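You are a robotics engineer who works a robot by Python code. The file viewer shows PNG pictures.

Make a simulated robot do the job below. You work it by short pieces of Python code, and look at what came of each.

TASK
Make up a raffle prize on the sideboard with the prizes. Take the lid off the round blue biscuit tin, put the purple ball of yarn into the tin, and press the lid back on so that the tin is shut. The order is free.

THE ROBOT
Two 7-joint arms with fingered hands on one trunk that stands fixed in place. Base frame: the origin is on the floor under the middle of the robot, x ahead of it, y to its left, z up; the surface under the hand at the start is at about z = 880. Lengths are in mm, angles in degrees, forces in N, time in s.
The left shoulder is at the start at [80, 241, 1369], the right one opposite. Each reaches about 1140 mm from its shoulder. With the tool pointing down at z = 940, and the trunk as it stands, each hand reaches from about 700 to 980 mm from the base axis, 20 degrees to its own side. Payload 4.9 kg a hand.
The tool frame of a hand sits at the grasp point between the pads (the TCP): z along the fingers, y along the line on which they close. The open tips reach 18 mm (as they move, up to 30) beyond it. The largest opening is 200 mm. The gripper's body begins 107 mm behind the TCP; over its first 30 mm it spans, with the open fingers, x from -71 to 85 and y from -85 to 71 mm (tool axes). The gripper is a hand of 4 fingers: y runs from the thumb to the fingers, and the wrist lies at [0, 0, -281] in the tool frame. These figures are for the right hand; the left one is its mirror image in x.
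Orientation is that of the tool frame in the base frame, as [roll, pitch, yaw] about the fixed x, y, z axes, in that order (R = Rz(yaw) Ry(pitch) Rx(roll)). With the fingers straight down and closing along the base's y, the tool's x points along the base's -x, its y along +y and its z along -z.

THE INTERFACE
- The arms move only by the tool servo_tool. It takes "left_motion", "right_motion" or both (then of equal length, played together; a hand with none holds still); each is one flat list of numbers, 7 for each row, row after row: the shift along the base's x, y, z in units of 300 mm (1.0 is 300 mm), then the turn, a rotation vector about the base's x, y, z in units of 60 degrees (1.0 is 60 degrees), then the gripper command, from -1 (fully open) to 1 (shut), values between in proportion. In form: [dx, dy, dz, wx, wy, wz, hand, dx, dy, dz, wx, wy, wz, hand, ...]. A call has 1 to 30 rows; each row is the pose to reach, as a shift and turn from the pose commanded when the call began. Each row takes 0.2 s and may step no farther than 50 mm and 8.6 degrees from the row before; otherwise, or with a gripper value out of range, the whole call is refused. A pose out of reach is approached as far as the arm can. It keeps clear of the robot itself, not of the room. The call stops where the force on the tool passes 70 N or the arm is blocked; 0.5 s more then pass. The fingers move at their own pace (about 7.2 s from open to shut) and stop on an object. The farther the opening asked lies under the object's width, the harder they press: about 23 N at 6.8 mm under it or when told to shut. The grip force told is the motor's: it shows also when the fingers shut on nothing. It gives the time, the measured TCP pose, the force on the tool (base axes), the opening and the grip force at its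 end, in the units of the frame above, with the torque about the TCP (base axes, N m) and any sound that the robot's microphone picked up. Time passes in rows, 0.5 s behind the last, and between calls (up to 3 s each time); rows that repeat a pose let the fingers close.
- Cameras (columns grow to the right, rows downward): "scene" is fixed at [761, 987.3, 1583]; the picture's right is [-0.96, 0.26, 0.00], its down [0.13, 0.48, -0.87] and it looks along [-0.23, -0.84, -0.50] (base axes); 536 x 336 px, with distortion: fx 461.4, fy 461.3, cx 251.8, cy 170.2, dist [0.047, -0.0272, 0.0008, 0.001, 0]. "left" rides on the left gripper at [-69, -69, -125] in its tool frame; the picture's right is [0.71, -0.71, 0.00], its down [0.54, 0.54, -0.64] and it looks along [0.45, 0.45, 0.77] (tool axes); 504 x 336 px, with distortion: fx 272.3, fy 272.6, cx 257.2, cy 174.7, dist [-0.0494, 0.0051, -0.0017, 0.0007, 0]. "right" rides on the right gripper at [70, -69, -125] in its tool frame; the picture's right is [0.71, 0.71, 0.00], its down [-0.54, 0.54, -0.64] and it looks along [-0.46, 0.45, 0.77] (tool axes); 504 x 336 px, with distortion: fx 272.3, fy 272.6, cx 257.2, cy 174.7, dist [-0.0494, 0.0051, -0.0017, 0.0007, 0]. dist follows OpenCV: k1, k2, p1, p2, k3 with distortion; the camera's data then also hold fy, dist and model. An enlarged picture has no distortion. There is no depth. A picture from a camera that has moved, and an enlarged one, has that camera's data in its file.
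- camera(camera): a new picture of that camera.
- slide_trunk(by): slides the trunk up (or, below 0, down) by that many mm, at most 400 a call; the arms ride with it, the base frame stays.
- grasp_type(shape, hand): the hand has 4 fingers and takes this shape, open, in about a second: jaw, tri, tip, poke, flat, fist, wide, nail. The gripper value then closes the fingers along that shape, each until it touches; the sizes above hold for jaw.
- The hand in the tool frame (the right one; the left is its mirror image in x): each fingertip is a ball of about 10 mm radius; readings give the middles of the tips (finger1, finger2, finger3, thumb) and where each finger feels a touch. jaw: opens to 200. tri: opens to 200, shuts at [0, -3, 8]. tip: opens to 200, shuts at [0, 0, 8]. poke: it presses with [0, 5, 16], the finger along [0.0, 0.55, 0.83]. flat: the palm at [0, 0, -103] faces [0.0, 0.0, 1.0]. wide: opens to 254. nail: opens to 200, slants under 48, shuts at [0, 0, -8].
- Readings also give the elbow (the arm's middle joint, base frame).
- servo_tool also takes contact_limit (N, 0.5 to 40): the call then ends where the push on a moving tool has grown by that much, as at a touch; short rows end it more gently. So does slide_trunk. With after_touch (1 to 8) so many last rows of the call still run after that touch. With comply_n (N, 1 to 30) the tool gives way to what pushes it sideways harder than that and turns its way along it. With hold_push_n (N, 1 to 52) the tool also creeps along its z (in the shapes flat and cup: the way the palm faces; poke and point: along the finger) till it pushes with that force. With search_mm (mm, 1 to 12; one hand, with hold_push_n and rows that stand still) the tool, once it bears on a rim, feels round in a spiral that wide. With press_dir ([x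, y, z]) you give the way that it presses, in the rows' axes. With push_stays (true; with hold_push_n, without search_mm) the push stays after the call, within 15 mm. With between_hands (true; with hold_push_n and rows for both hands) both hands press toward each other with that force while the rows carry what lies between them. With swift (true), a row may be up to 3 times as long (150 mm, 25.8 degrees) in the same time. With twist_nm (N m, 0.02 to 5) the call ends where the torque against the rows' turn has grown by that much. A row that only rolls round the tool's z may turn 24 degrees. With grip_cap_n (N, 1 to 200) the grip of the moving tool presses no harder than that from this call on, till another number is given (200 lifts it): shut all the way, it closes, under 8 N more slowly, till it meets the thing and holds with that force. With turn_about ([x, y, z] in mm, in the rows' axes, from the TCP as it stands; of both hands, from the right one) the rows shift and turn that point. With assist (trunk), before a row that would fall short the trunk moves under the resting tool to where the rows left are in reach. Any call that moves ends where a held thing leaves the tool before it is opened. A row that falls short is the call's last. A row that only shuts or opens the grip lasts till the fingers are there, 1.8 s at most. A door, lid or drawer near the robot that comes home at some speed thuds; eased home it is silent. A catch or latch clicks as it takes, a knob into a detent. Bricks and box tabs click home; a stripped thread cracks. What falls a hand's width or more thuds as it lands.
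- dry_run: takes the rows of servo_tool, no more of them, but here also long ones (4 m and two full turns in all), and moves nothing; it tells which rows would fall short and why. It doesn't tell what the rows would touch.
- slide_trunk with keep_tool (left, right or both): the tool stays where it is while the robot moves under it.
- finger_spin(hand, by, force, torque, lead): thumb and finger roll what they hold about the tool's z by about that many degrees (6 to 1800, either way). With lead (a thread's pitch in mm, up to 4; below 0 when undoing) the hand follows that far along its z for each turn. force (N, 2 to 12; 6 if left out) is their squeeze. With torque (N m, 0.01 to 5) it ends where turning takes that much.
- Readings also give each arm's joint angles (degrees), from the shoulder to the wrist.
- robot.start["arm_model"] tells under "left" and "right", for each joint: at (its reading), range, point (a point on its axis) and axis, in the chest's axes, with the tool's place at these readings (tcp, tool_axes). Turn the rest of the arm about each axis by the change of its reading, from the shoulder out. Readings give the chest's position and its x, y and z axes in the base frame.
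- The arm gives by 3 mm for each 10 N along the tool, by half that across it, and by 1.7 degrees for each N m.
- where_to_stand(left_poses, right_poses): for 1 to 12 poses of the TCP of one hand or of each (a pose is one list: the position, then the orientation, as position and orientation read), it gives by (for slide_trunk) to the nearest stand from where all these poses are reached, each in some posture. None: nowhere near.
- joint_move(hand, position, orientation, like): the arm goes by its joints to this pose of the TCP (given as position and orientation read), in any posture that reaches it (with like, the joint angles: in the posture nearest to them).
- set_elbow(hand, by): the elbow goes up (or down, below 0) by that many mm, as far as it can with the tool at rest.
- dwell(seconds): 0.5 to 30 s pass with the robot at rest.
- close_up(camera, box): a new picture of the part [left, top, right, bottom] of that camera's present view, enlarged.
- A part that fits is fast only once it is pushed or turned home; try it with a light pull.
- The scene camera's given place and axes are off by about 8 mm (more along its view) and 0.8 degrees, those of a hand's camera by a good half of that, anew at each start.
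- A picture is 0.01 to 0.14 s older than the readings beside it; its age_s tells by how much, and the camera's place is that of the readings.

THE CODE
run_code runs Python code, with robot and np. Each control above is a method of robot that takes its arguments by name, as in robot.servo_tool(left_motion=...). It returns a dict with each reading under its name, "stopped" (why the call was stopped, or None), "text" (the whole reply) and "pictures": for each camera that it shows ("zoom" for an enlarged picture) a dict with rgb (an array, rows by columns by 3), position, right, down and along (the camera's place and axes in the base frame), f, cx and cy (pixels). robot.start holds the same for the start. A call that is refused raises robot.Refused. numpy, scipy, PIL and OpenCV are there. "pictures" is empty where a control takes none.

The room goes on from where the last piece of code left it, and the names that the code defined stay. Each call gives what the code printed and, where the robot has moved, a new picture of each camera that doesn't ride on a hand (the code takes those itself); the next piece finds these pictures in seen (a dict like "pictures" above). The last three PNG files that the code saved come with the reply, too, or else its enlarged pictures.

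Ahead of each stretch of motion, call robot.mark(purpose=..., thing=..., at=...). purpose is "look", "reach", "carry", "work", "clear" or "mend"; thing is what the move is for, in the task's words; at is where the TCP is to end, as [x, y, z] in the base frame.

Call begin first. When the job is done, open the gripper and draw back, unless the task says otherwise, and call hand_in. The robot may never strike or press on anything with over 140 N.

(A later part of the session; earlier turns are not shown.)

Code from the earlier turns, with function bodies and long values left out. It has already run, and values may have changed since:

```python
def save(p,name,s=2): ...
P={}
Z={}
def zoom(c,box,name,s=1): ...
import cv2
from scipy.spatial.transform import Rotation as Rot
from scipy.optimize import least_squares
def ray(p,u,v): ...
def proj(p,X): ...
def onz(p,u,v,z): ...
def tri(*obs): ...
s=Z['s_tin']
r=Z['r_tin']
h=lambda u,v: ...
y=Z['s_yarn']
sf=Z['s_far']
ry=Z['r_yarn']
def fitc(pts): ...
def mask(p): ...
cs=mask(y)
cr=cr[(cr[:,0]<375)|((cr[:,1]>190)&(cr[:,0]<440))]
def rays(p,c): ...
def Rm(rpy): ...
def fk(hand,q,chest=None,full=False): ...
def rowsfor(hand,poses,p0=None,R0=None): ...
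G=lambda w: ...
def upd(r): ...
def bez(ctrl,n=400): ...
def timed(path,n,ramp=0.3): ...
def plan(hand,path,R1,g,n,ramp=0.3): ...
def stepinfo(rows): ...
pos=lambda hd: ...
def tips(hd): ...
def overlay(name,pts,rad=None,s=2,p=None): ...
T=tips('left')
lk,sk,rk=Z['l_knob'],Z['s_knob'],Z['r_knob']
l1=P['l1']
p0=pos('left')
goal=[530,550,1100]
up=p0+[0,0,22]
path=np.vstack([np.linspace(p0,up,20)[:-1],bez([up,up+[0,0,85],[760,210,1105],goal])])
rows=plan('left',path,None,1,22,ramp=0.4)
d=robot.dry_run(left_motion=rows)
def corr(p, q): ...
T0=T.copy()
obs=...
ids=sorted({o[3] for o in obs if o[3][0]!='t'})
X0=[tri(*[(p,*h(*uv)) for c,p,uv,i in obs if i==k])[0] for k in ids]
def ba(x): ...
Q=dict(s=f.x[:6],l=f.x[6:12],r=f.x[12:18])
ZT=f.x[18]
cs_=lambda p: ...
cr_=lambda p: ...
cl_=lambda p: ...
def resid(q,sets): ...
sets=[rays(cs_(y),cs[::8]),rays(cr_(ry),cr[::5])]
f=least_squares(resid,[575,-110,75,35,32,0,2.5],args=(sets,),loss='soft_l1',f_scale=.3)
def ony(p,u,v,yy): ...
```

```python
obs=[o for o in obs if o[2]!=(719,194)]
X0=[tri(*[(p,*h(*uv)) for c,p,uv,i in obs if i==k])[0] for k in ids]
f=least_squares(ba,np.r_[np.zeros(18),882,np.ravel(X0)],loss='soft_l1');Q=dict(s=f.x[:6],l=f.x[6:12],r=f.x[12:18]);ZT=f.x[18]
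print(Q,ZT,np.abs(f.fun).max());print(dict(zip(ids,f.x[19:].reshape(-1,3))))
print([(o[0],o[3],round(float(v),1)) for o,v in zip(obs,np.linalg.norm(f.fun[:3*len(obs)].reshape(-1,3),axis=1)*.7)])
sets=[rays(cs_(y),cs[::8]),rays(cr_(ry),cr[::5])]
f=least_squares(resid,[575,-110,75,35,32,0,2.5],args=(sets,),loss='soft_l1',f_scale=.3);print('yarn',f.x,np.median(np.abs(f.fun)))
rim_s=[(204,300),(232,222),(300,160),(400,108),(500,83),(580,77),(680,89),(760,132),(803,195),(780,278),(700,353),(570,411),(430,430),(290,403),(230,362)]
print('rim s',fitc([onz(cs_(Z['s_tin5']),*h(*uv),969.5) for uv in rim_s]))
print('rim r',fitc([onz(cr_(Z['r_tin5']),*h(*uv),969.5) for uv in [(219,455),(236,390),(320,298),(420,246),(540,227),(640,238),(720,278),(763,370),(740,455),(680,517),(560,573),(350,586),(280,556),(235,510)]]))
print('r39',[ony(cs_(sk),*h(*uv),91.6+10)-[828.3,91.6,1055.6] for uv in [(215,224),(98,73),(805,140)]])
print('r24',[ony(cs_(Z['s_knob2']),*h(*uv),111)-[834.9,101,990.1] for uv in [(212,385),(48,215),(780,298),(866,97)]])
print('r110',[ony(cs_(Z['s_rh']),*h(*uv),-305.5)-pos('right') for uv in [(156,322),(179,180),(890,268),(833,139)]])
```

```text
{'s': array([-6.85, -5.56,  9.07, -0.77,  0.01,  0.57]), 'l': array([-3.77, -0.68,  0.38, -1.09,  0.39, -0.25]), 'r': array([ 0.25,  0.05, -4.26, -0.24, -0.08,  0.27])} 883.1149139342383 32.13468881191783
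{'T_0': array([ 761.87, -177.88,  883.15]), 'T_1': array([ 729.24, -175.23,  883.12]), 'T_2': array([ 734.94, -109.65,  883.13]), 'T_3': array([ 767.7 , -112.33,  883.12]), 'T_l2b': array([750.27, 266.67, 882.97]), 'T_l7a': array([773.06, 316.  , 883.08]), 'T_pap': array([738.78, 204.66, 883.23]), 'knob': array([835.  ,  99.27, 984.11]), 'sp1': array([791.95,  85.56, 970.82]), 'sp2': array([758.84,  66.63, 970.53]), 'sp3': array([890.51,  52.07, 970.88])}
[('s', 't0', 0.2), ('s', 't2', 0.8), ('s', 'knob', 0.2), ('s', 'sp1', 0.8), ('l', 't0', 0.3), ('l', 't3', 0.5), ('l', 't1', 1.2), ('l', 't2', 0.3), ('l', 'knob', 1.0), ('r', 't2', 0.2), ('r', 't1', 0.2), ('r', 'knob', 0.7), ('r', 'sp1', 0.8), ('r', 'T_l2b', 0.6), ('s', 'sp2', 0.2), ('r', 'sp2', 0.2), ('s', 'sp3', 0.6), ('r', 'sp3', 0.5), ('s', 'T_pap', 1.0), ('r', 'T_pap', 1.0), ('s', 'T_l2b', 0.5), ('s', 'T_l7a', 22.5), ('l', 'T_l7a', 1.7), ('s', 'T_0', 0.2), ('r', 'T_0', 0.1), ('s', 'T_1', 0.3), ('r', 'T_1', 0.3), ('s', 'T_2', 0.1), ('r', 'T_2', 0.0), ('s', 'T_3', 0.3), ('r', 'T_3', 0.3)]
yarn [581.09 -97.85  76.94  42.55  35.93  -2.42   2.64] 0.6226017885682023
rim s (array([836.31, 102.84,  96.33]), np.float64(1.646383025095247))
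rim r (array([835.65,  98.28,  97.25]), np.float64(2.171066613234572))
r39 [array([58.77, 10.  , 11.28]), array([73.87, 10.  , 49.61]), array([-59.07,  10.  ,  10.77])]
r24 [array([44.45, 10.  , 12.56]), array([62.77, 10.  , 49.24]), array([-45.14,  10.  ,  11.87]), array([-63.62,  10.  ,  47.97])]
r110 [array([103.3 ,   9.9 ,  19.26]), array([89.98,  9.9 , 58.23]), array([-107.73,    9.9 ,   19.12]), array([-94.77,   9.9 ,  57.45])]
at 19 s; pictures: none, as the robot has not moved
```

```python
obs=[o for o in obs if o[3]!='T_l7a'];ids=sorted({o[3] for o in obs if o[3][0]!='t'})
X0=[tri(*[(p,*h(*uv)) for c,p,uv,i in obs if i==k])[0] for k in ids]
f=least_squares(ba,np.r_[np.zeros(18),882,np.ravel(X0)]);Q=dict(s=f.x[:6],l=f.x[6:12],r=f.x[12:18]);ZT=f.x[18]
print(Q,ZT,np.abs(f.fun).max())
sets=[rays(cs_(y),cs[::8]),rays(cr_(ry),cr[::5])]
f=least_squares(resid,[575,-110,75,35,32,0,2.5],args=(sets,),loss='soft_l1',f_scale=.3);print('yarn',f.x,np.median(np.abs(f.fun)))
Y=f.x.copy()
goal=[Y[0],Y[1],1020]
assert abs(Y[0]-581)<10 and abs(Y[1]+100)<15
robot.mark(purpose='reach',thing='purple ball of yarn',at=[Y[0],Y[1],928])
upd(robot.grasp_type(shape='tip',hand='right'))
rows=plan('right',bez([pos('right'),[660,-200,1230],[Y[0],Y[1],1130],goal]),Rm([180,0,180]),[G(w) for w in np.maximum(115,200-6.5*np.arange(1,17))],16)
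print(stepinfo(rows));d=robot.dry_run(right_motion=rows);print(d['text'])
if 'every row' in d['text']:
    upd(robot.servo_tool(right_motion=rows))
    P['r6']=robot.camera(camera='right')['pictures']['right'];save(P['r6'],'r6.png')
    zoom('scene',[130,90,300,205],'s_y6',2)
```

```text
{'s': array([-5.27, -5.33, 10.61, -0.61, -0.12,  0.1 ]), 'l': array([-2.4 ,  2.07, -0.01, -0.12, -0.15,  0.01]), 'r': array([-1.91,  0.72, -4.32, -0.21,  0.09,  0.12])} 883.6920697573271 1.2271992543683605
yarn [ 581.62 -100.55   76.84   41.65   36.39   -1.42    2.68] 0.5838027276260771
t: 20.3
left_position: [528.0, 549.6, 1099.8]
left_orientation: [179.9, 0.1, -179.9]
left_ft_force: [0.2, 0.1, -2.0]
left_wrist_torque: [-0.03, -0.02, 0.0]
left_width: 16.9
left_grasp_force: 22.4
left_shape: jaw
left_fingertips: [[-18.5, -1.0, 7.7], [0.3, 16.9, 7.1], [15.7, 0.0, 7.7], [0.2, -16.6, 7.8]]
left_touch: [[-10.5, 0.0, 7.4], [-0.9, 10.1, 7.8], [10.5, 0.1, 8.5], [-1.7, -11.3, 8.8]]
left_joint angles: [-18.9, 89.7, 87.9, 114.0, -90.2, -92.1, -5.1]
left_elbow: [517.0, 134.2, 1369.0]
right_position: [746.1, -315.4, 1259.7]
right_orientation: [-179.9, 0.0, 179.9]
right_ft_force: [0.1, 0.1, 0.0]
right_wrist_torque: [-0.02, 0.01, -0.03]
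right_width: 199.7
right_grasp_force: 0.1
right_shape: tip
right_fingertips: [[143.9, -0.1, -11.0], [-0.1, 109.0, 8.3], [-144.4, 0.2, -11.7], [0.3, -109.0, 8.4]]
right_joint angles: [44.1, 88.0, -64.0, 85.9, 85.6, -115.6, -49.6]
right_elbow: [428.5, -526.3, 1368.5]
trunk travel left (down, up): [-385.0, 455.0]
chest position: [6.5, -0.3, 1366.8]
chest axes: [[1.0, 0.0, -0.0053], [0.0, 1.0, 0.0006], [0.0053, -0.0006, 1.0]]
(np.float64(30.90366140954752), np.float64(0.011277250982618364))
every row is in reach
right fingertips at the last pose, as now bent (base frame): [[436.0, -100.0, 1033.0], [580.0, 9.0, 1014.0], [724.0, -100.0, 1033.0], [580.0, -210.0, 1014.0]]
t: 24.7
left_position: [528.0, 549.9, 1099.6]
left_orientation: [179.9, 0.1, -179.9]
left_ft_force: [0.0, 0.1, -0.3]
left_wrist_torque: [-0.01, 0.02, 0.0]
left_width: 17.0
left_grasp_force: 23.1
left_shape: jaw
left_fingertips: [[-18.5, -1.0, 7.7], [0.3, 16.9, 7.1], [17.0, 0.5, 8.5], [0.2, -16.6, 7.8]]
left_touch: [[-11.7, -0.2, 7.6], [-1.1, 10.8, 8.0], [9.7, -0.1, 8.3], [-1.0, -10.5, 8.5]]
left_joint angles: [-18.9, 89.9, 87.9, 113.9, -90.3, -91.9, -5.0]
left_elbow: [517.8, 135.4, 1368.6]
right_position: [581.8, -99.0, 1020.5]
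right_orientation: [-179.9, 0.0, 179.9]
right_ft_force: [-0.5, 0.7, -0.3]
right_wrist_torque: [-0.03, -0.01, 0.05]
right_width: 115.8
right_grasp_force: 0.1
right_shape: tip
right_fingertips: [[146.2, -0.7, -12.9], [0.0, 67.2, 7.8], [-145.5, 0.8, -12.8], [0.2, -68.1, 8.0]]
right_joint angles: [39.5, 86.6, -96.0, 117.2, 84.0, -86.2, -11.8]
right_elbow: [448.8, -495.5, 1336.3]
right joints allow a turn about the tool's z of: [190.0, -160.0]
trunk travel left (down, up): [-385.0, 455.0]
chest position: [7.9, -0.5, 1367.3]
chest axes: [[1.0, 0.0, -0.005], [0.0, 1.0, 0.0001], [0.005, -0.0001, 1.0]]
s_y6 (332, 536, 3) {'position': array([ 761. ,  987.3, 1583. ]), 'right': array([-0.96,  0.26,  0.  ]), 'down': array([ 0.13,  0.48, -0.87]), 'along': array([-0.23, -0.84, -0.5 ]), 'f': 1332.8, 'cx': 373.7, 'cy': 231.3, 'age_s': 0.065}
at 25 s; pictures: scene, r6.png, s_y6.png
```

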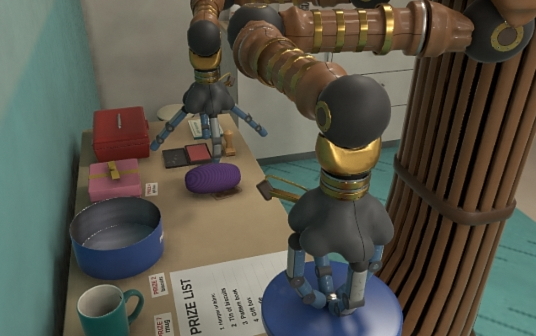

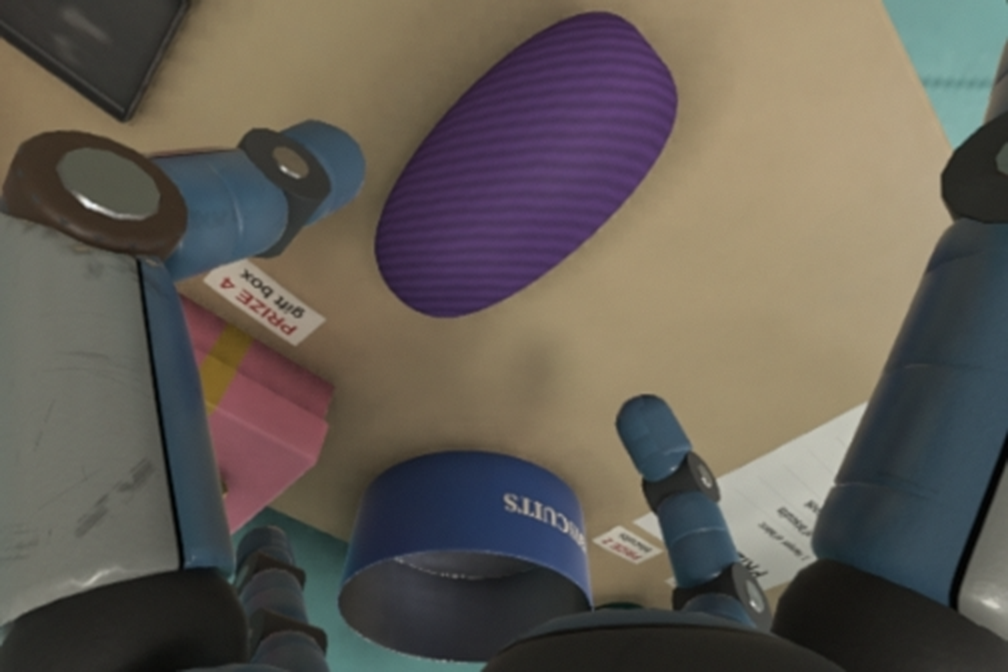

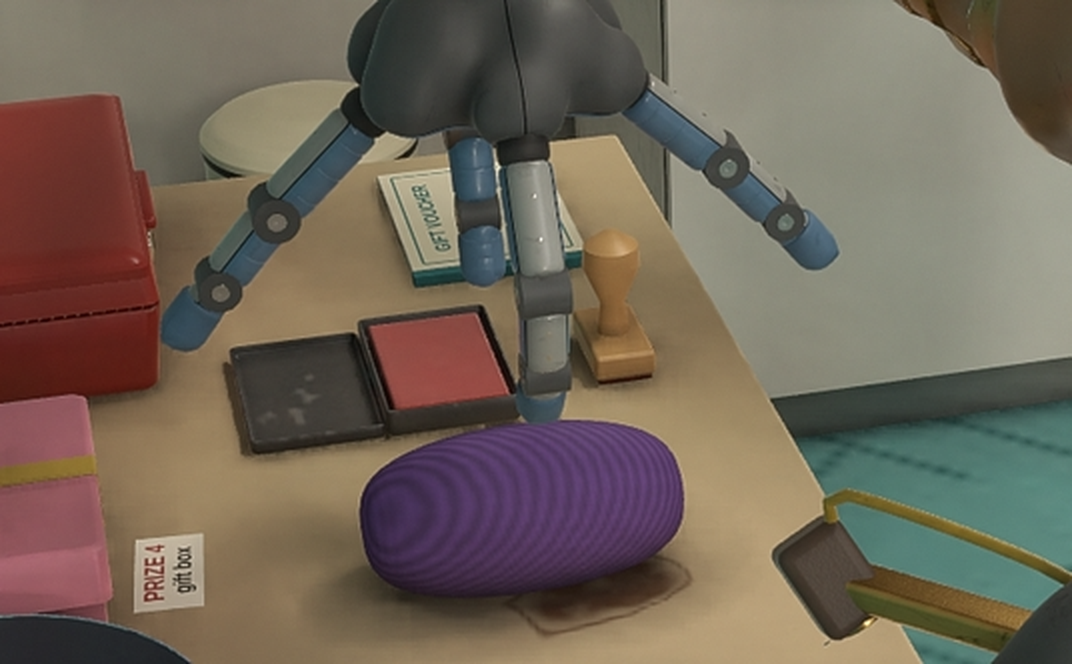

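```python
p=zoom('right',[150,0,390,165],'r_y6',2)
def mask2(p):
    a=cv2.GaussianBlur(np.asarray(p['rgb']).astype(np.float32),(0,0),0.7)
    m=((a[...,2]>a[...,1]*1.02)&(a[...,0]>a[...,1]*1.2)&(a[...,2]>a[...,0]*0.8)).astype(np.uint8)
    m=cv2.morphologyEx(m,cv2.MORPH_OPEN,np.ones((3,3)))
    c,_=cv2.findContours(m,cv2.RETR_EXTERNAL,cv2.CHAIN_APPROX_NONE)
    return max(c,key=cv2.contourArea)[:,0,:]
c6=mask2(p);cs=mask2(y)
sets=[rays(cs_(y),cs[::8]),rays(cr_(ry),cr[::8]),rays(cr_(p),c6[::6])]
f=least_squares(resid,Y,args=(sets,),loss='soft_l1',f_scale=.5);print('yarn',f.x,np.median(np.abs(f.fun)));Y=f.x.copy()
sy=cs_(Z['s_y6'])
print('idle',[ony(sy,*h(*uv),-99+10)-pos('right') for uv in [(221,293),(278,223),(729,168),(786,221)]],[ony(sy,*h(*uv),-99)-pos('right') for uv in [(186,328),(365,115),(640,90),(816,247)]])
sn=cs_(Z['s_near'])
print('mug',[ (z,onz(sn,*h(143,502),z)) for z in (975,985)],'handle',onz(sn,*h(298,505),950))
print('gift',[onz(cr_(P['right']),*h(*uv),945) for uv in [(666,287),(575,354),(471,270),(567,172)]],onz(cr_(P['r6']),*h(318,461),945))
print('ink',onz(cr_(P['r6']),*h(124,120),886))
```

```text
r_y6 (332, 504, 3) {'position': array([ 512.3, -169.5, 1145.3]), 'right': array([-0.71,  0.71,  0.  ]), 'down': array([0.54, 0.54, 0.64]), 'along': array([ 0.45,  0.45, -0.77]), 'f': 532.8, 'cx': 226.0, 'cy': 350.6, 'age_s': 0.026}
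yarn [ 581.79 -102.59   77.01   40.09   36.12    0.88    2.66] 0.3377379305046535
idle [array([130.12,  10.  ,  36.29]), array([102.61,  10.  ,  66.43]), array([-99.39,  10.  ,  67.95]), array([-126.19,   10.  ,   38.3 ])] [array([146.49,  -0.  ,  16.35]), array([ 60.27,  -0.  , 107.84]), array([-61.56,  -0.  , 105.79]), array([-143.69,   -0.  ,   18.17])]
mug [(975, array([866.44, 341.56, 975.  ])), (985, array([864.74, 351.98, 985.  ]))] handle [794.67 338.6  950.  ]
gift [array([779.51, -72.68, 945.  ]), array([898.8 , -70.72, 945.  ]), array([ 899.43, -220.37,  945.  ]), array([ 771.36, -227.64,  945.  ])] [777.22 -72.48 945.  ]
ink [ 698.43 -248.3   886.  ]
at 25 s; pictures: r_y6.png
```

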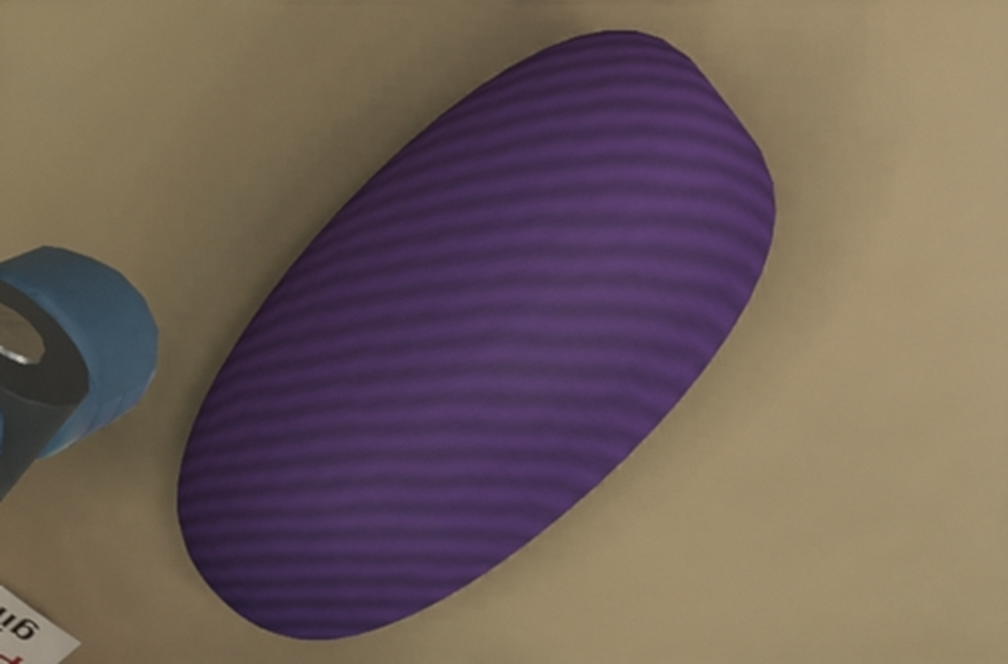

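```python
goal=[Y[0],Y[1],926.5]
robot.mark(purpose='reach',thing='purple ball of yarn',at=goal)
rows=plan('right',bez([pos('right'),[Y[0],Y[1],990],goal]),Rm([180,0,180.8]),[G(w) for w in np.linspace(113,96,8)],8,ramp=0.4)
rows+=(rows[-7:-1]+[G(65)])*3
upd(robot.servo_tool(right_motion=rows,grip_cap_n=14))
zoom('scene',[130,120,300,235],'s_y7',2)
P['r7']=robot.camera(camera='right')['pictures']['right'];save(P['r7'],'r7.png')
```

```text
t: 28.3
left_position: [528.0, 549.9, 1099.6]
left_orientation: [179.9, 0.1, -179.9]
left_ft_force: [0.5, -0.3, -1.5]
left_mean force: [-0.02, -0.02, -1.0]
left_wrist_torque: [-0.02, 0.02, 0.03]
left_width: 17.1
left_grasp_force: 22.9
left_shape: jaw
left_fingertips: [[-18.5, -1.0, 7.7], [0.3, 16.9, 7.1], [17.0, 0.5, 8.5], [0.2, -16.6, 7.8]]
left_touch: [[-10.9, -0.2, 8.5], [-0.6, 10.2, 7.7], [9.8, -0.1, 7.7], [-1.2, -11.1, 9.0]]
left_joint angles: [-18.9, 89.8, 88.0, 113.9, -90.2, -91.9, -5.0]
left_elbow: [512.6, 137.9, 1367.7]
right_position: [580.3, -103.1, 927.7]
right_orientation: [180.0, -0.4, -179.0]
right_ft_force: [0.3, -0.1, -0.7]
right_mean force: [0.0, -0.13, 0.1]
right_wrist_torque: [-0.02, -0.01, -0.01]
right_width: 58.0
right_grasp_force: 2.3
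right_shape: tip
right_fingertips: [[132.9, -0.6, -1.9], [0.5, 36.8, 7.1], [-131.4, -0.1, -0.4], [0.0, -38.4, 7.7]]
right_joint angles: [39.7, 80.3, -104.0, 114.1, 75.4, -81.5, -14.3]
right_elbow: [447.0, -490.1, 1280.6]
right joints allow a turn about the tool's z of: [200.0, -160.0]
trunk travel left (down, up): [-385.0, 455.0]
chest position: [6.1, 0.1, 1367.0]
chest axes: [[1.0, 0.0, -0.0051], [0.0, 1.0, 0.0], [0.0051, 0.0, 1.0]]
s_y7 (332, 536, 3) {'position': array([ 761. ,  987.3, 1583. ]), 'right': array([-0.96,  0.26,  0.  ]), 'down': array([ 0.13,  0.48, -0.87]), 'along': array([-0.23, -0.84, -0.5 ]), 'f': 1331.9, 'cx': 373.7, 'cy': 144.8, 'age_s': 0.075}
at 28 s; pictures: scene, s_y7.png, r7.png
```

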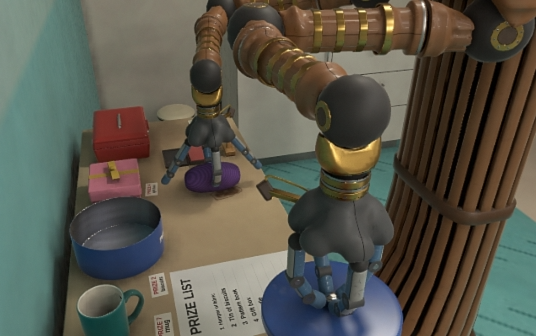

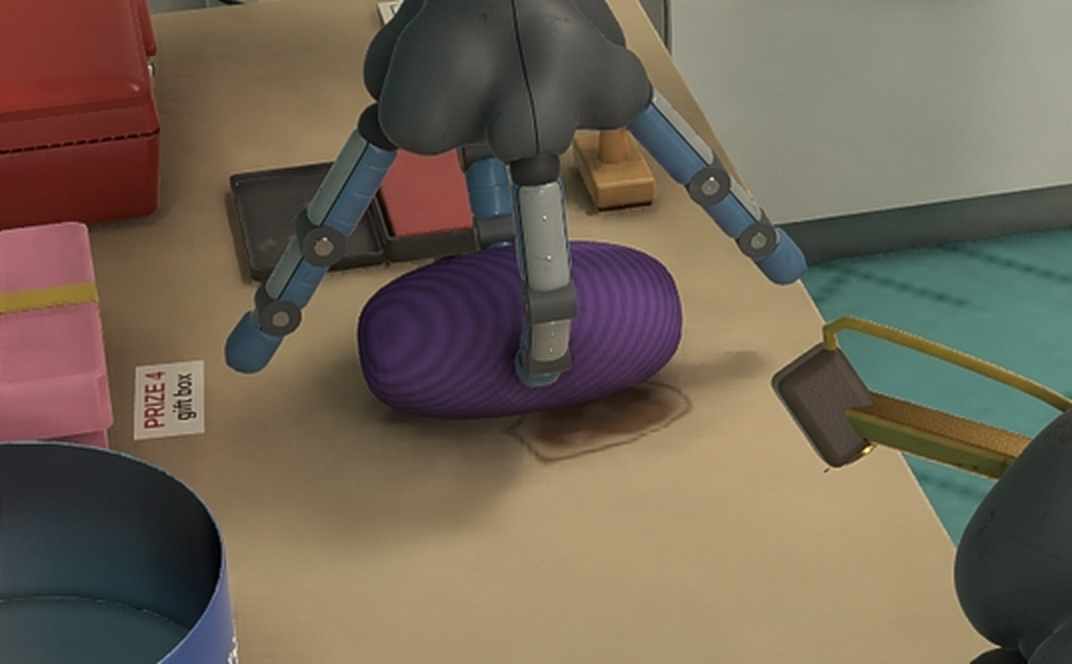

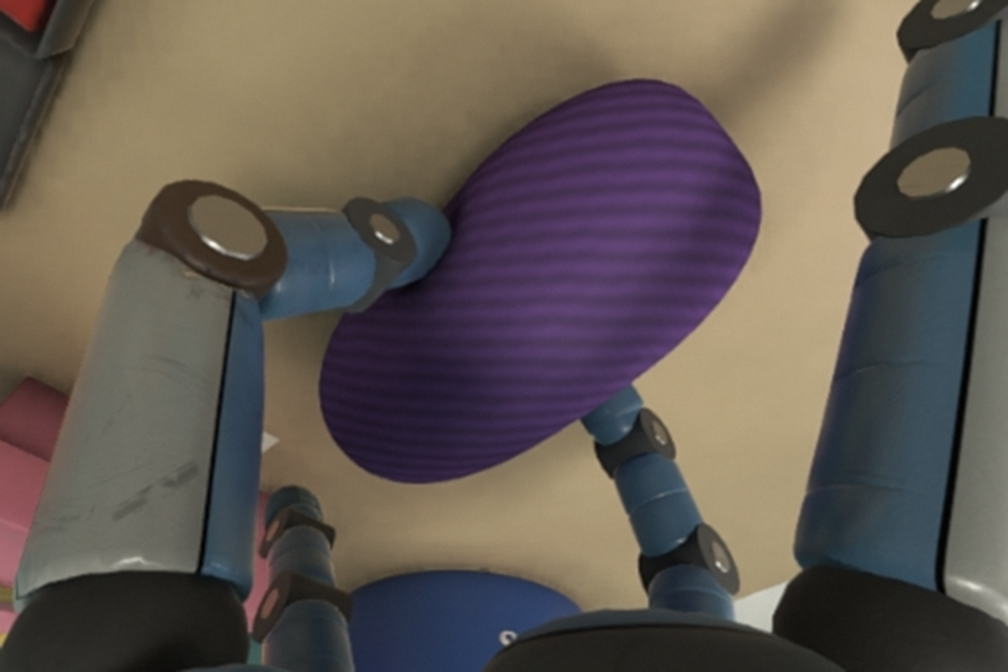

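```python
r_=robot.camera(camera='right');print(r_['text']);P['r8']=r_['pictures']['right'];save(P['r8'],'r8.png')
zoom('scene',[130,120,300,235],'s_y8',2)
print(robot.dry_run(right_motion=[0,0,0,0,0,0,G(65)])['text'])
```

```text
taken
s_y8 (332, 536, 3) {'position': array([ 761. ,  987.3, 1583. ]), 'right': array([-0.96,  0.26,  0.  ]), 'down': array([ 0.13,  0.48, -0.87]), 'along': array([-0.23, -0.84, -0.5 ]), 'f': 1331.9, 'cx': 373.7, 'cy': 144.8, 'age_s': 0.075}
every row is in reach
right fingertips at the last pose, as now bent (base frame): [[447.0, -106.0, 930.0], [579.0, -67.0, 921.0], [711.0, -101.0, 929.0], [581.0, -142.0, 920.0]]
at 28 s; pictures: scene, r8.png, s_y8.png
```

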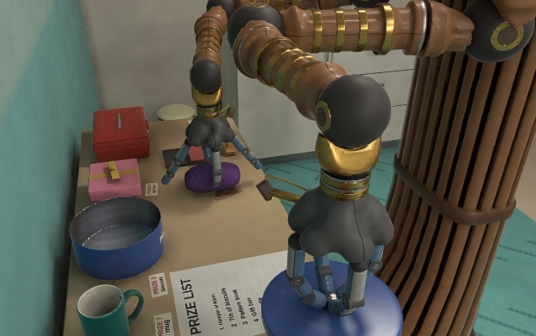

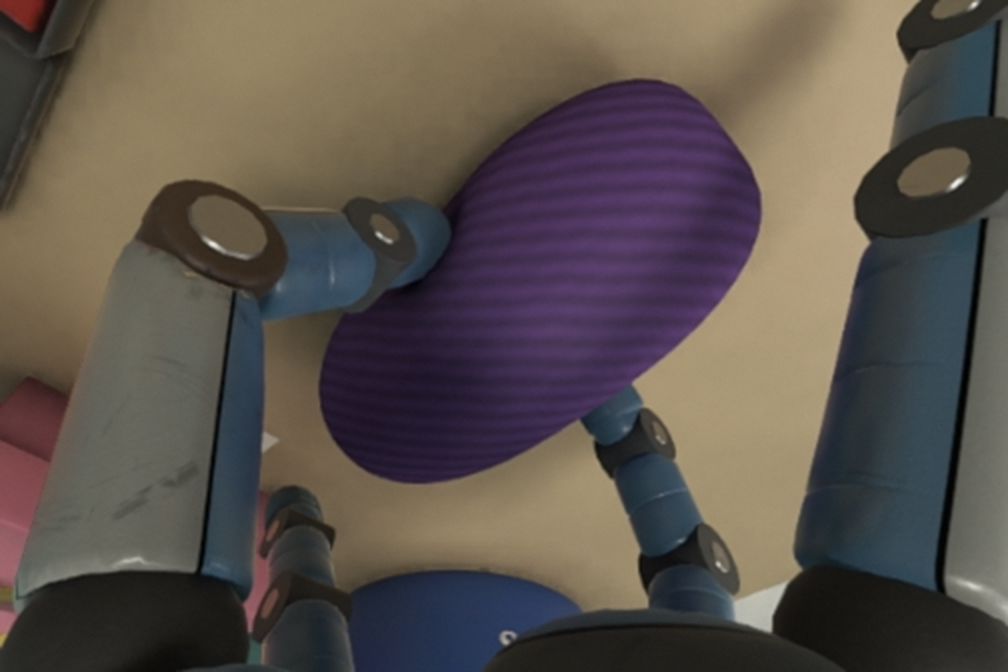

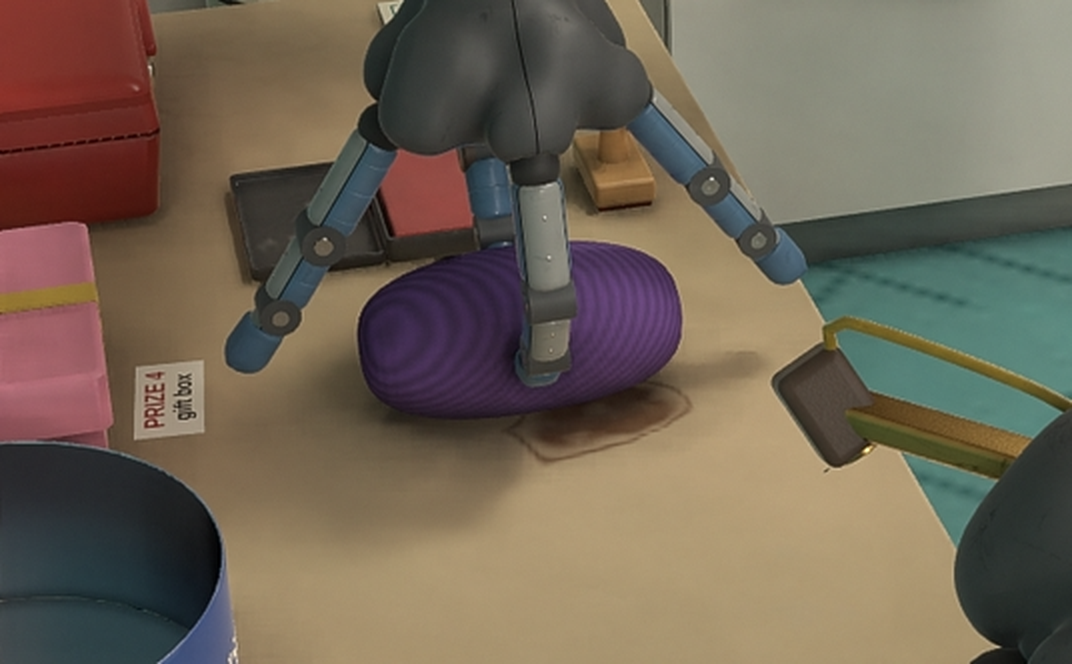

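```python
sy=cs_(Z['s_y8'])
print('idle',[ony(sy,*h(*uv),-103+10)-pos('right') for uv in [(282,319),(323,245),(712,186),(759,240)]])
ygrasp=pos('right').copy()
robot.mark(purpose='carry',thing='purple ball of yarn',at=[836,100,932])
rows=[]
for z in (0,3,9,18,29,40): rows+=[0,0,z/300,0,0,0,G(52)]
upd(robot.servo_tool(right_motion=rows))
zoom('scene',[130,110,300,225],'s_y9',2)
P['r9']=robot.camera(camera='right')['pictures']['right'];save(P['r9'],'r9.png')
```

```text
idle [array([114.48,  10.1 ,  22.6 ]), array([92.67, 10.1 , 58.36]), array([-90.06,  10.1 ,  62.43]), array([-112.93,   10.1 ,   29.89])]
t: 30.2
left_position: [527.9, 550.0, 1099.4]
left_orientation: [-180.0, 0.1, -179.9]
left_ft_force: [1.3, -0.1, -1.1]
left_wrist_torque: [-0.01, 0.0, -0.01]
left_width: 17.1
left_grasp_force: 22.9
left_shape: jaw
left_fingertips: [[-18.5, -1.0, 7.7], [0.3, 16.9, 7.1], [17.0, 0.5, 8.5], [0.2, -16.6, 7.8]]
left_touch: [[-11.1, 0.3, 8.3], [-0.6, 10.0, 8.0], [10.6, -0.3, 8.2], [-1.0, -10.6, 8.8]]
left_joint angles: [-18.9, 89.8, 88.0, 113.9, -90.2, -91.9, -5.0]
left_elbow: [512.6, 137.9, 1367.7]
right_position: [581.8, -103.2, 967.3]
right_orientation: [180.0, -0.4, -179.1]
right_ft_force: [-0.2, -0.4, -0.4]
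right_wrist_torque: [0.01, -0.01, 0.02]
right_width: 48.0
right_grasp_force: 0.9
right_shape: tip
right_fingertips: [[135.9, 0.2, -4.7], [-0.2, 34.5, 7.6], [-139.4, -0.6, -7.5], [0.6, -34.4, 8.7]]
right_joint angles: [39.9, 83.3, -100.8, 115.9, 79.2, -83.3, -13.8]
right_elbow: [446.7, -495.9, 1309.3]
right joints allow a turn about the tool's z of: [200.0, -160.0]
trunk travel left (down, up): [-385.0, 455.0]
chest position: [6.0, 0.2, 1366.9]
chest axes: [[1.0, 0.0, -0.005], [0.0, 1.0, 0.0], [0.005, 0.0, 1.0]]
s_y9 (332, 536, 3) {'position': array([ 761. ,  987.3, 1583. ]), 'right': array([-0.96,  0.26,  0.  ]), 'down': array([ 0.13,  0.48, -0.87]), 'along': array([-0.23, -0.84, -0.5 ]), 'f': 1331.9, 'cx': 373.7, 'cy': 173.7, 'age_s': 0.104}
at 30 s; pictures: scene, s_y9.png, r9.png
```

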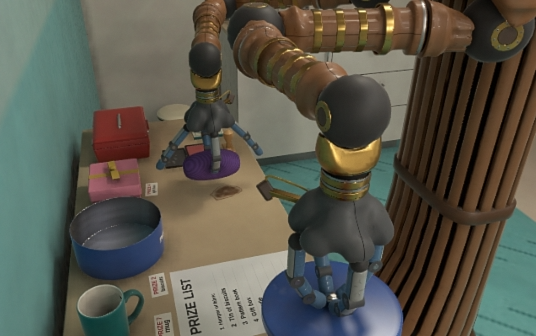

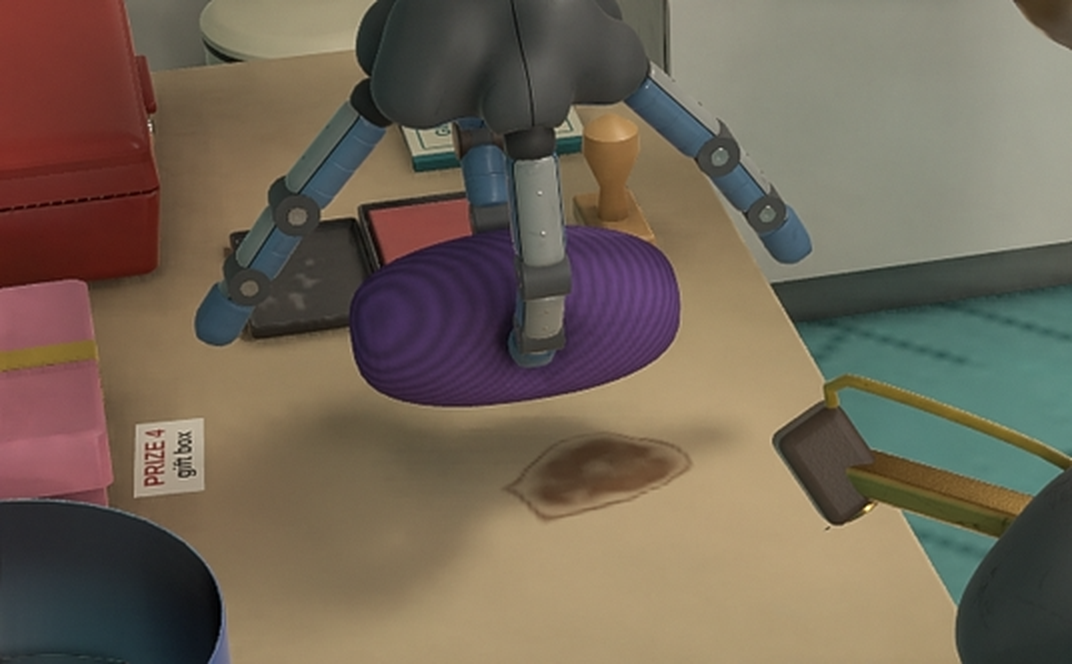

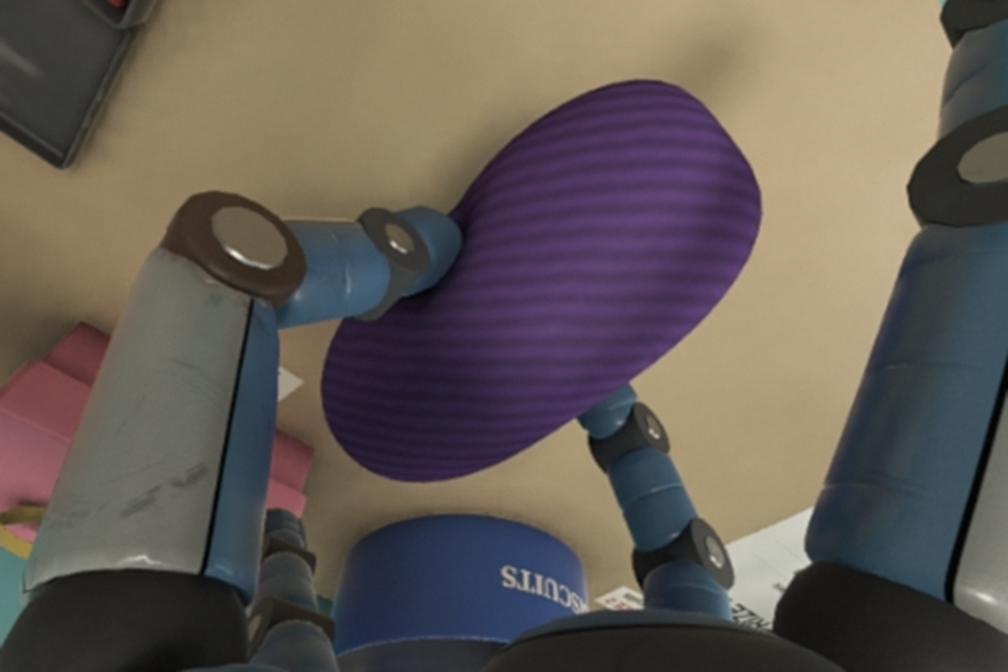

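```python
print('rim s',fitc([onz(cs_(Z['s_tin5']),*h(*uv),969.5) for uv in rim_s]))
TIN=np.array([836.2,100.3])
goal=[TIN[0],TIN[1],1030]
p0=pos('right')
rows=plan('right',bez([p0,p0+[10,8,100],[TIN[0]-20,TIN[1]-15,1075],goal]),Rm([180,0,235]),G(52),18,ramp=0.4)
print(stepinfo(rows));print(np.array(rows).reshape(-1,7)[:,:3]*300+p0);d=robot.dry_run(right_motion=rows);print(d['text'])
if 'every row' in d['text']:
    upd(robot.servo_tool(right_motion=rows))
    P['r10']=robot.camera(camera='right')['pictures']['right'];save(P['r10'],'r10.png')
    zoom('scene',[20,140,220,285],'s_y10',2)
```

```text
rim s (array([835.72, 102.67,  96.28]), np.float64(1.4031449656487354))
(np.float64(28.57057321996722), np.float64(4.231673499783763))
[[ 582.18 -102.9   970.37]
 [ 584.1  -101.35  979.21]
 [ 589.5   -97.01  992.27]
 [ 599.89  -88.67 1006.79]
 [ 615.08  -76.47 1020.32]
 [ 633.83  -61.4  1031.7 ]
 [ 654.71  -44.64 1040.65]
 [ 676.38  -27.24 1047.27]
 [ 698.36   -9.6  1051.93]
 [ 720.53    8.18 1054.88]
 [ 742.8    26.02 1056.22]
 [ 764.85   43.67 1055.9 ]
 [ 785.58   60.24 1053.85]
 [ 803.92   74.86 1050.12]
 [ 818.82   86.7  1044.85]
 [ 829.32   94.97 1038.51]
 [ 834.8    99.24 1032.56]
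 [ 836.2   100.3  1030.  ]]
every row is in reach
right fingertips at the last pose, as now bent (base frame): [[756.0, -12.0, 1035.0], [806.0, 119.0, 1023.0], [914.0, 214.0, 1040.0], [862.0, 80.0, 1023.0]]
t: 35.0
left_position: [529.5, 550.4, 1097.4]
left_orientation: [-180.0, 0.1, -179.9]
left_ft_force: [-0.6, -0.4, -1.4]
left_wrist_torque: [-0.01, 0.04, -0.02]
left_width: 16.7
left_grasp_force: 23.1
left_shape: jaw
left_fingertips: [[-18.5, -1.0, 7.7], [0.3, 16.9, 7.1], [17.0, 0.5, 8.5], [0.2, -16.6, 7.8]]
left_touch: [[-11.0, 0.2, 8.3], [0.2, 10.0, 7.7], [9.6, 0.9, 9.5], [-0.8, -11.2, 9.0]]
left_joint angles: [-19.0, 89.9, 87.8, 114.1, -90.4, -92.0, -5.1]
left_elbow: [516.1, 135.3, 1364.4]
right_position: [834.6, 99.4, 1030.9]
right_orientation: [-180.0, 0.4, -125.0]
right_ft_force: [-0.9, -0.8, 0.4]
right_wrist_torque: [0.0, -0.01, -0.01]
right_width: 46.6
right_grasp_force: 0.4
right_shape: tip
right_fingertips: [[139.9, 0.5, -7.7], [-0.1, 34.2, 9.0], [-140.0, 0.8, -7.3], [0.6, -34.4, 8.7]]
right_joint angles: [-1.4, 86.9, -91.4, 47.9, 88.5, -86.2, -95.8]
right_elbow: [525.6, -188.5, 1341.2]
right joints allow a turn about the tool's z of: [270.0, -70.0]
trunk travel left (down, up): [-385.0, 455.0]
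chest position: [7.7, 1.9, 1366.1]
chest axes: [[1.0, 0.0, -0.0058], [0.0, 1.0, -0.0011], [0.0058, 0.0011, 1.0]]
s_y10 (332, 536, 3) {'position': array([ 761. ,  987.3, 1583. ]), 'right': array([-0.96,  0.26,  0.  ]), 'down': array([ 0.13,  0.48, -0.87]), 'along': array([-0.23, -0.84, -0.5 ]), 'f': 1058.2, 'cx': 567.8, 'cy': 69.2, 'age_s': 0.078}
at 35 s; pictures: scene, r10.png, s_y10.png
```

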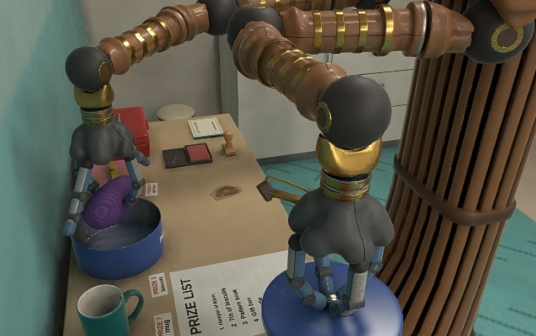

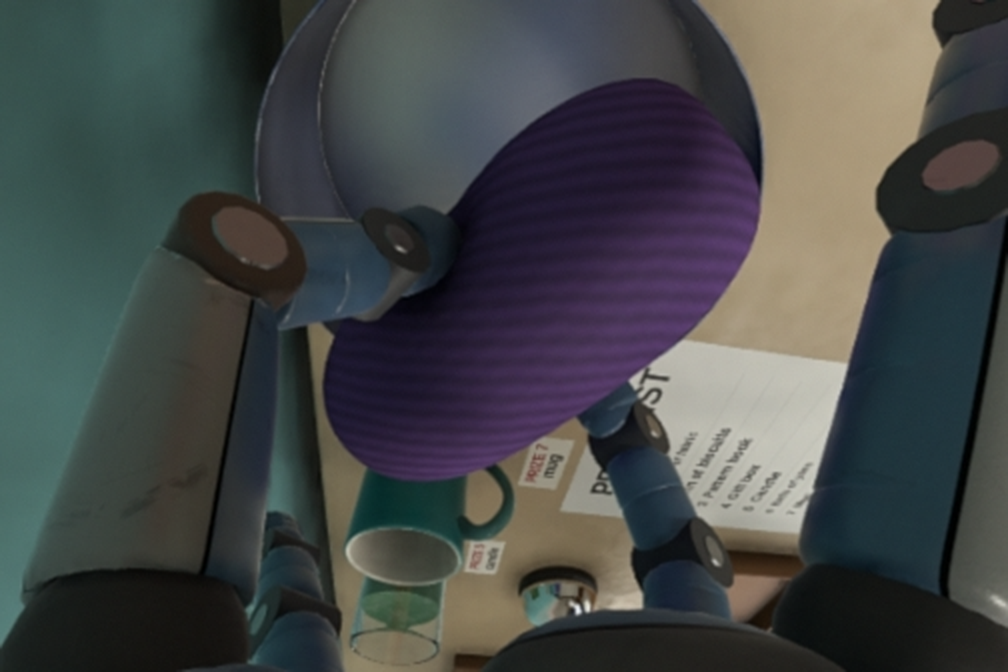

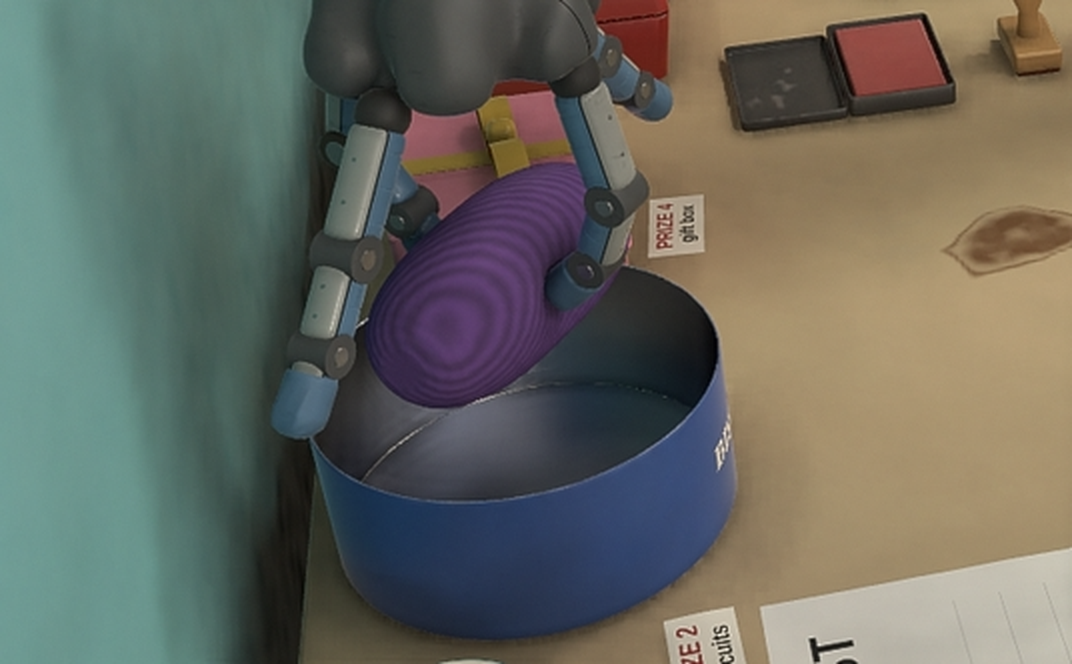

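```python
c,e=fitc([onz(cr_(P['r10']),*h(*uv),969.5) for uv in [(316,4),(280,55),(259,115),(255,170),(260,200),(328,330),(698,3),(733,55),(757,110),(762,160)]]);print(c,e)
assert np.linalg.norm(c[:2]-TIN)<4
goal=[TIN[0],TIN[1],930]
robot.mark(purpose='carry',thing='purple ball of yarn',at=goal)
rows=plan('right',bez([pos('right'),[TIN[0],TIN[1],1000],goal]),Rm([180,0,235]),G(52),14,ramp=0.15)
d=robot.dry_run(right_motion=rows);print(d['text'])
if 'every row' in d['text']:
    upd(robot.servo_tool(right_motion=rows,contact_limit=3.5))
    P['r11']=robot.camera(camera='right')['pictures']['right'];save(P['r11'],'r11.png')
    zoom('scene',[35,165,205,285],'s_y11',2)
```

```text
[838.76  99.63  94.8 ] 0.7477197215175977
every row is in reach
right fingertips at the last pose, as now bent (base frame): [[756.0, -14.0, 938.0], [808.0, 120.0, 921.0], [916.0, 216.0, 938.0], [864.0, 81.0, 922.0]]
t: 39.7
left_position: [529.5, 550.6, 1097.3]
left_orientation: [-180.0, 0.1, -179.9]
left_ft_force: [-0.6, -0.6, -2.2]
left_wrist_torque: [-0.02, -0.02, 0.03]
left_width: 17.0
left_grasp_force: 23.5
left_shape: jaw
left_fingertips: [[-18.5, -1.0, 7.7], [0.3, 16.9, 7.1], [17.0, 0.5, 8.5], [0.2, -16.6, 7.8]]
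left_touch: [[-10.8, 0.2, 7.5], [-0.4, 10.1, 8.6], [9.6, 0.6, 7.6], [-0.9, -12.0, 8.6]]
left_joint angles: [-19.0, 89.9, 87.9, 114.1, -90.3, -92.0, -5.1]
left_elbow: [516.1, 135.3, 1364.4]
right_position: [835.1, 101.8, 929.1]
right_orientation: [179.8, 0.2, -124.9]
right_ft_force: [0.5, 0.4, 1.3]
right_wrist_torque: [-0.03, 0.01, -0.05]
right_width: 46.6
right_grasp_force: 0.3
right_shape: tip
right_fingertips: [[139.9, 0.5, -7.7], [-0.1, 34.2, 9.0], [-140.0, 0.8, -7.3], [0.6, -34.4, 8.7]]
right_joint angles: [-4.9, 79.9, -92.7, 39.9, 85.6, -80.2, -99.7]
right_elbow: [513.1, -159.9, 1286.0]
right joints allow a turn about the tool's z of: [270.0, -70.0]
trunk travel left (down, up): [-385.0, 455.0]
chest position: [8.2, 2.5, 1367.0]
chest axes: [[1.0, 0.0, -0.0057], [0.0, 1.0, -0.0013], [0.0057, 0.0013, 1.0]]
s_y11 (332, 536, 3) {'position': array([ 761. ,  987.3, 1583. ]), 'right': array([-0.96,  0.26,  0.  ]), 'down': array([ 0.13,  0.48, -0.87]), 'along': array([-0.23, -0.84, -0.5 ]), 'f': 1279.5, 'cx': 631.1, 'cy': 14.3, 'age_s': 0.082}
at 40 s; pictures: scene, r11.png, s_y11.png
```

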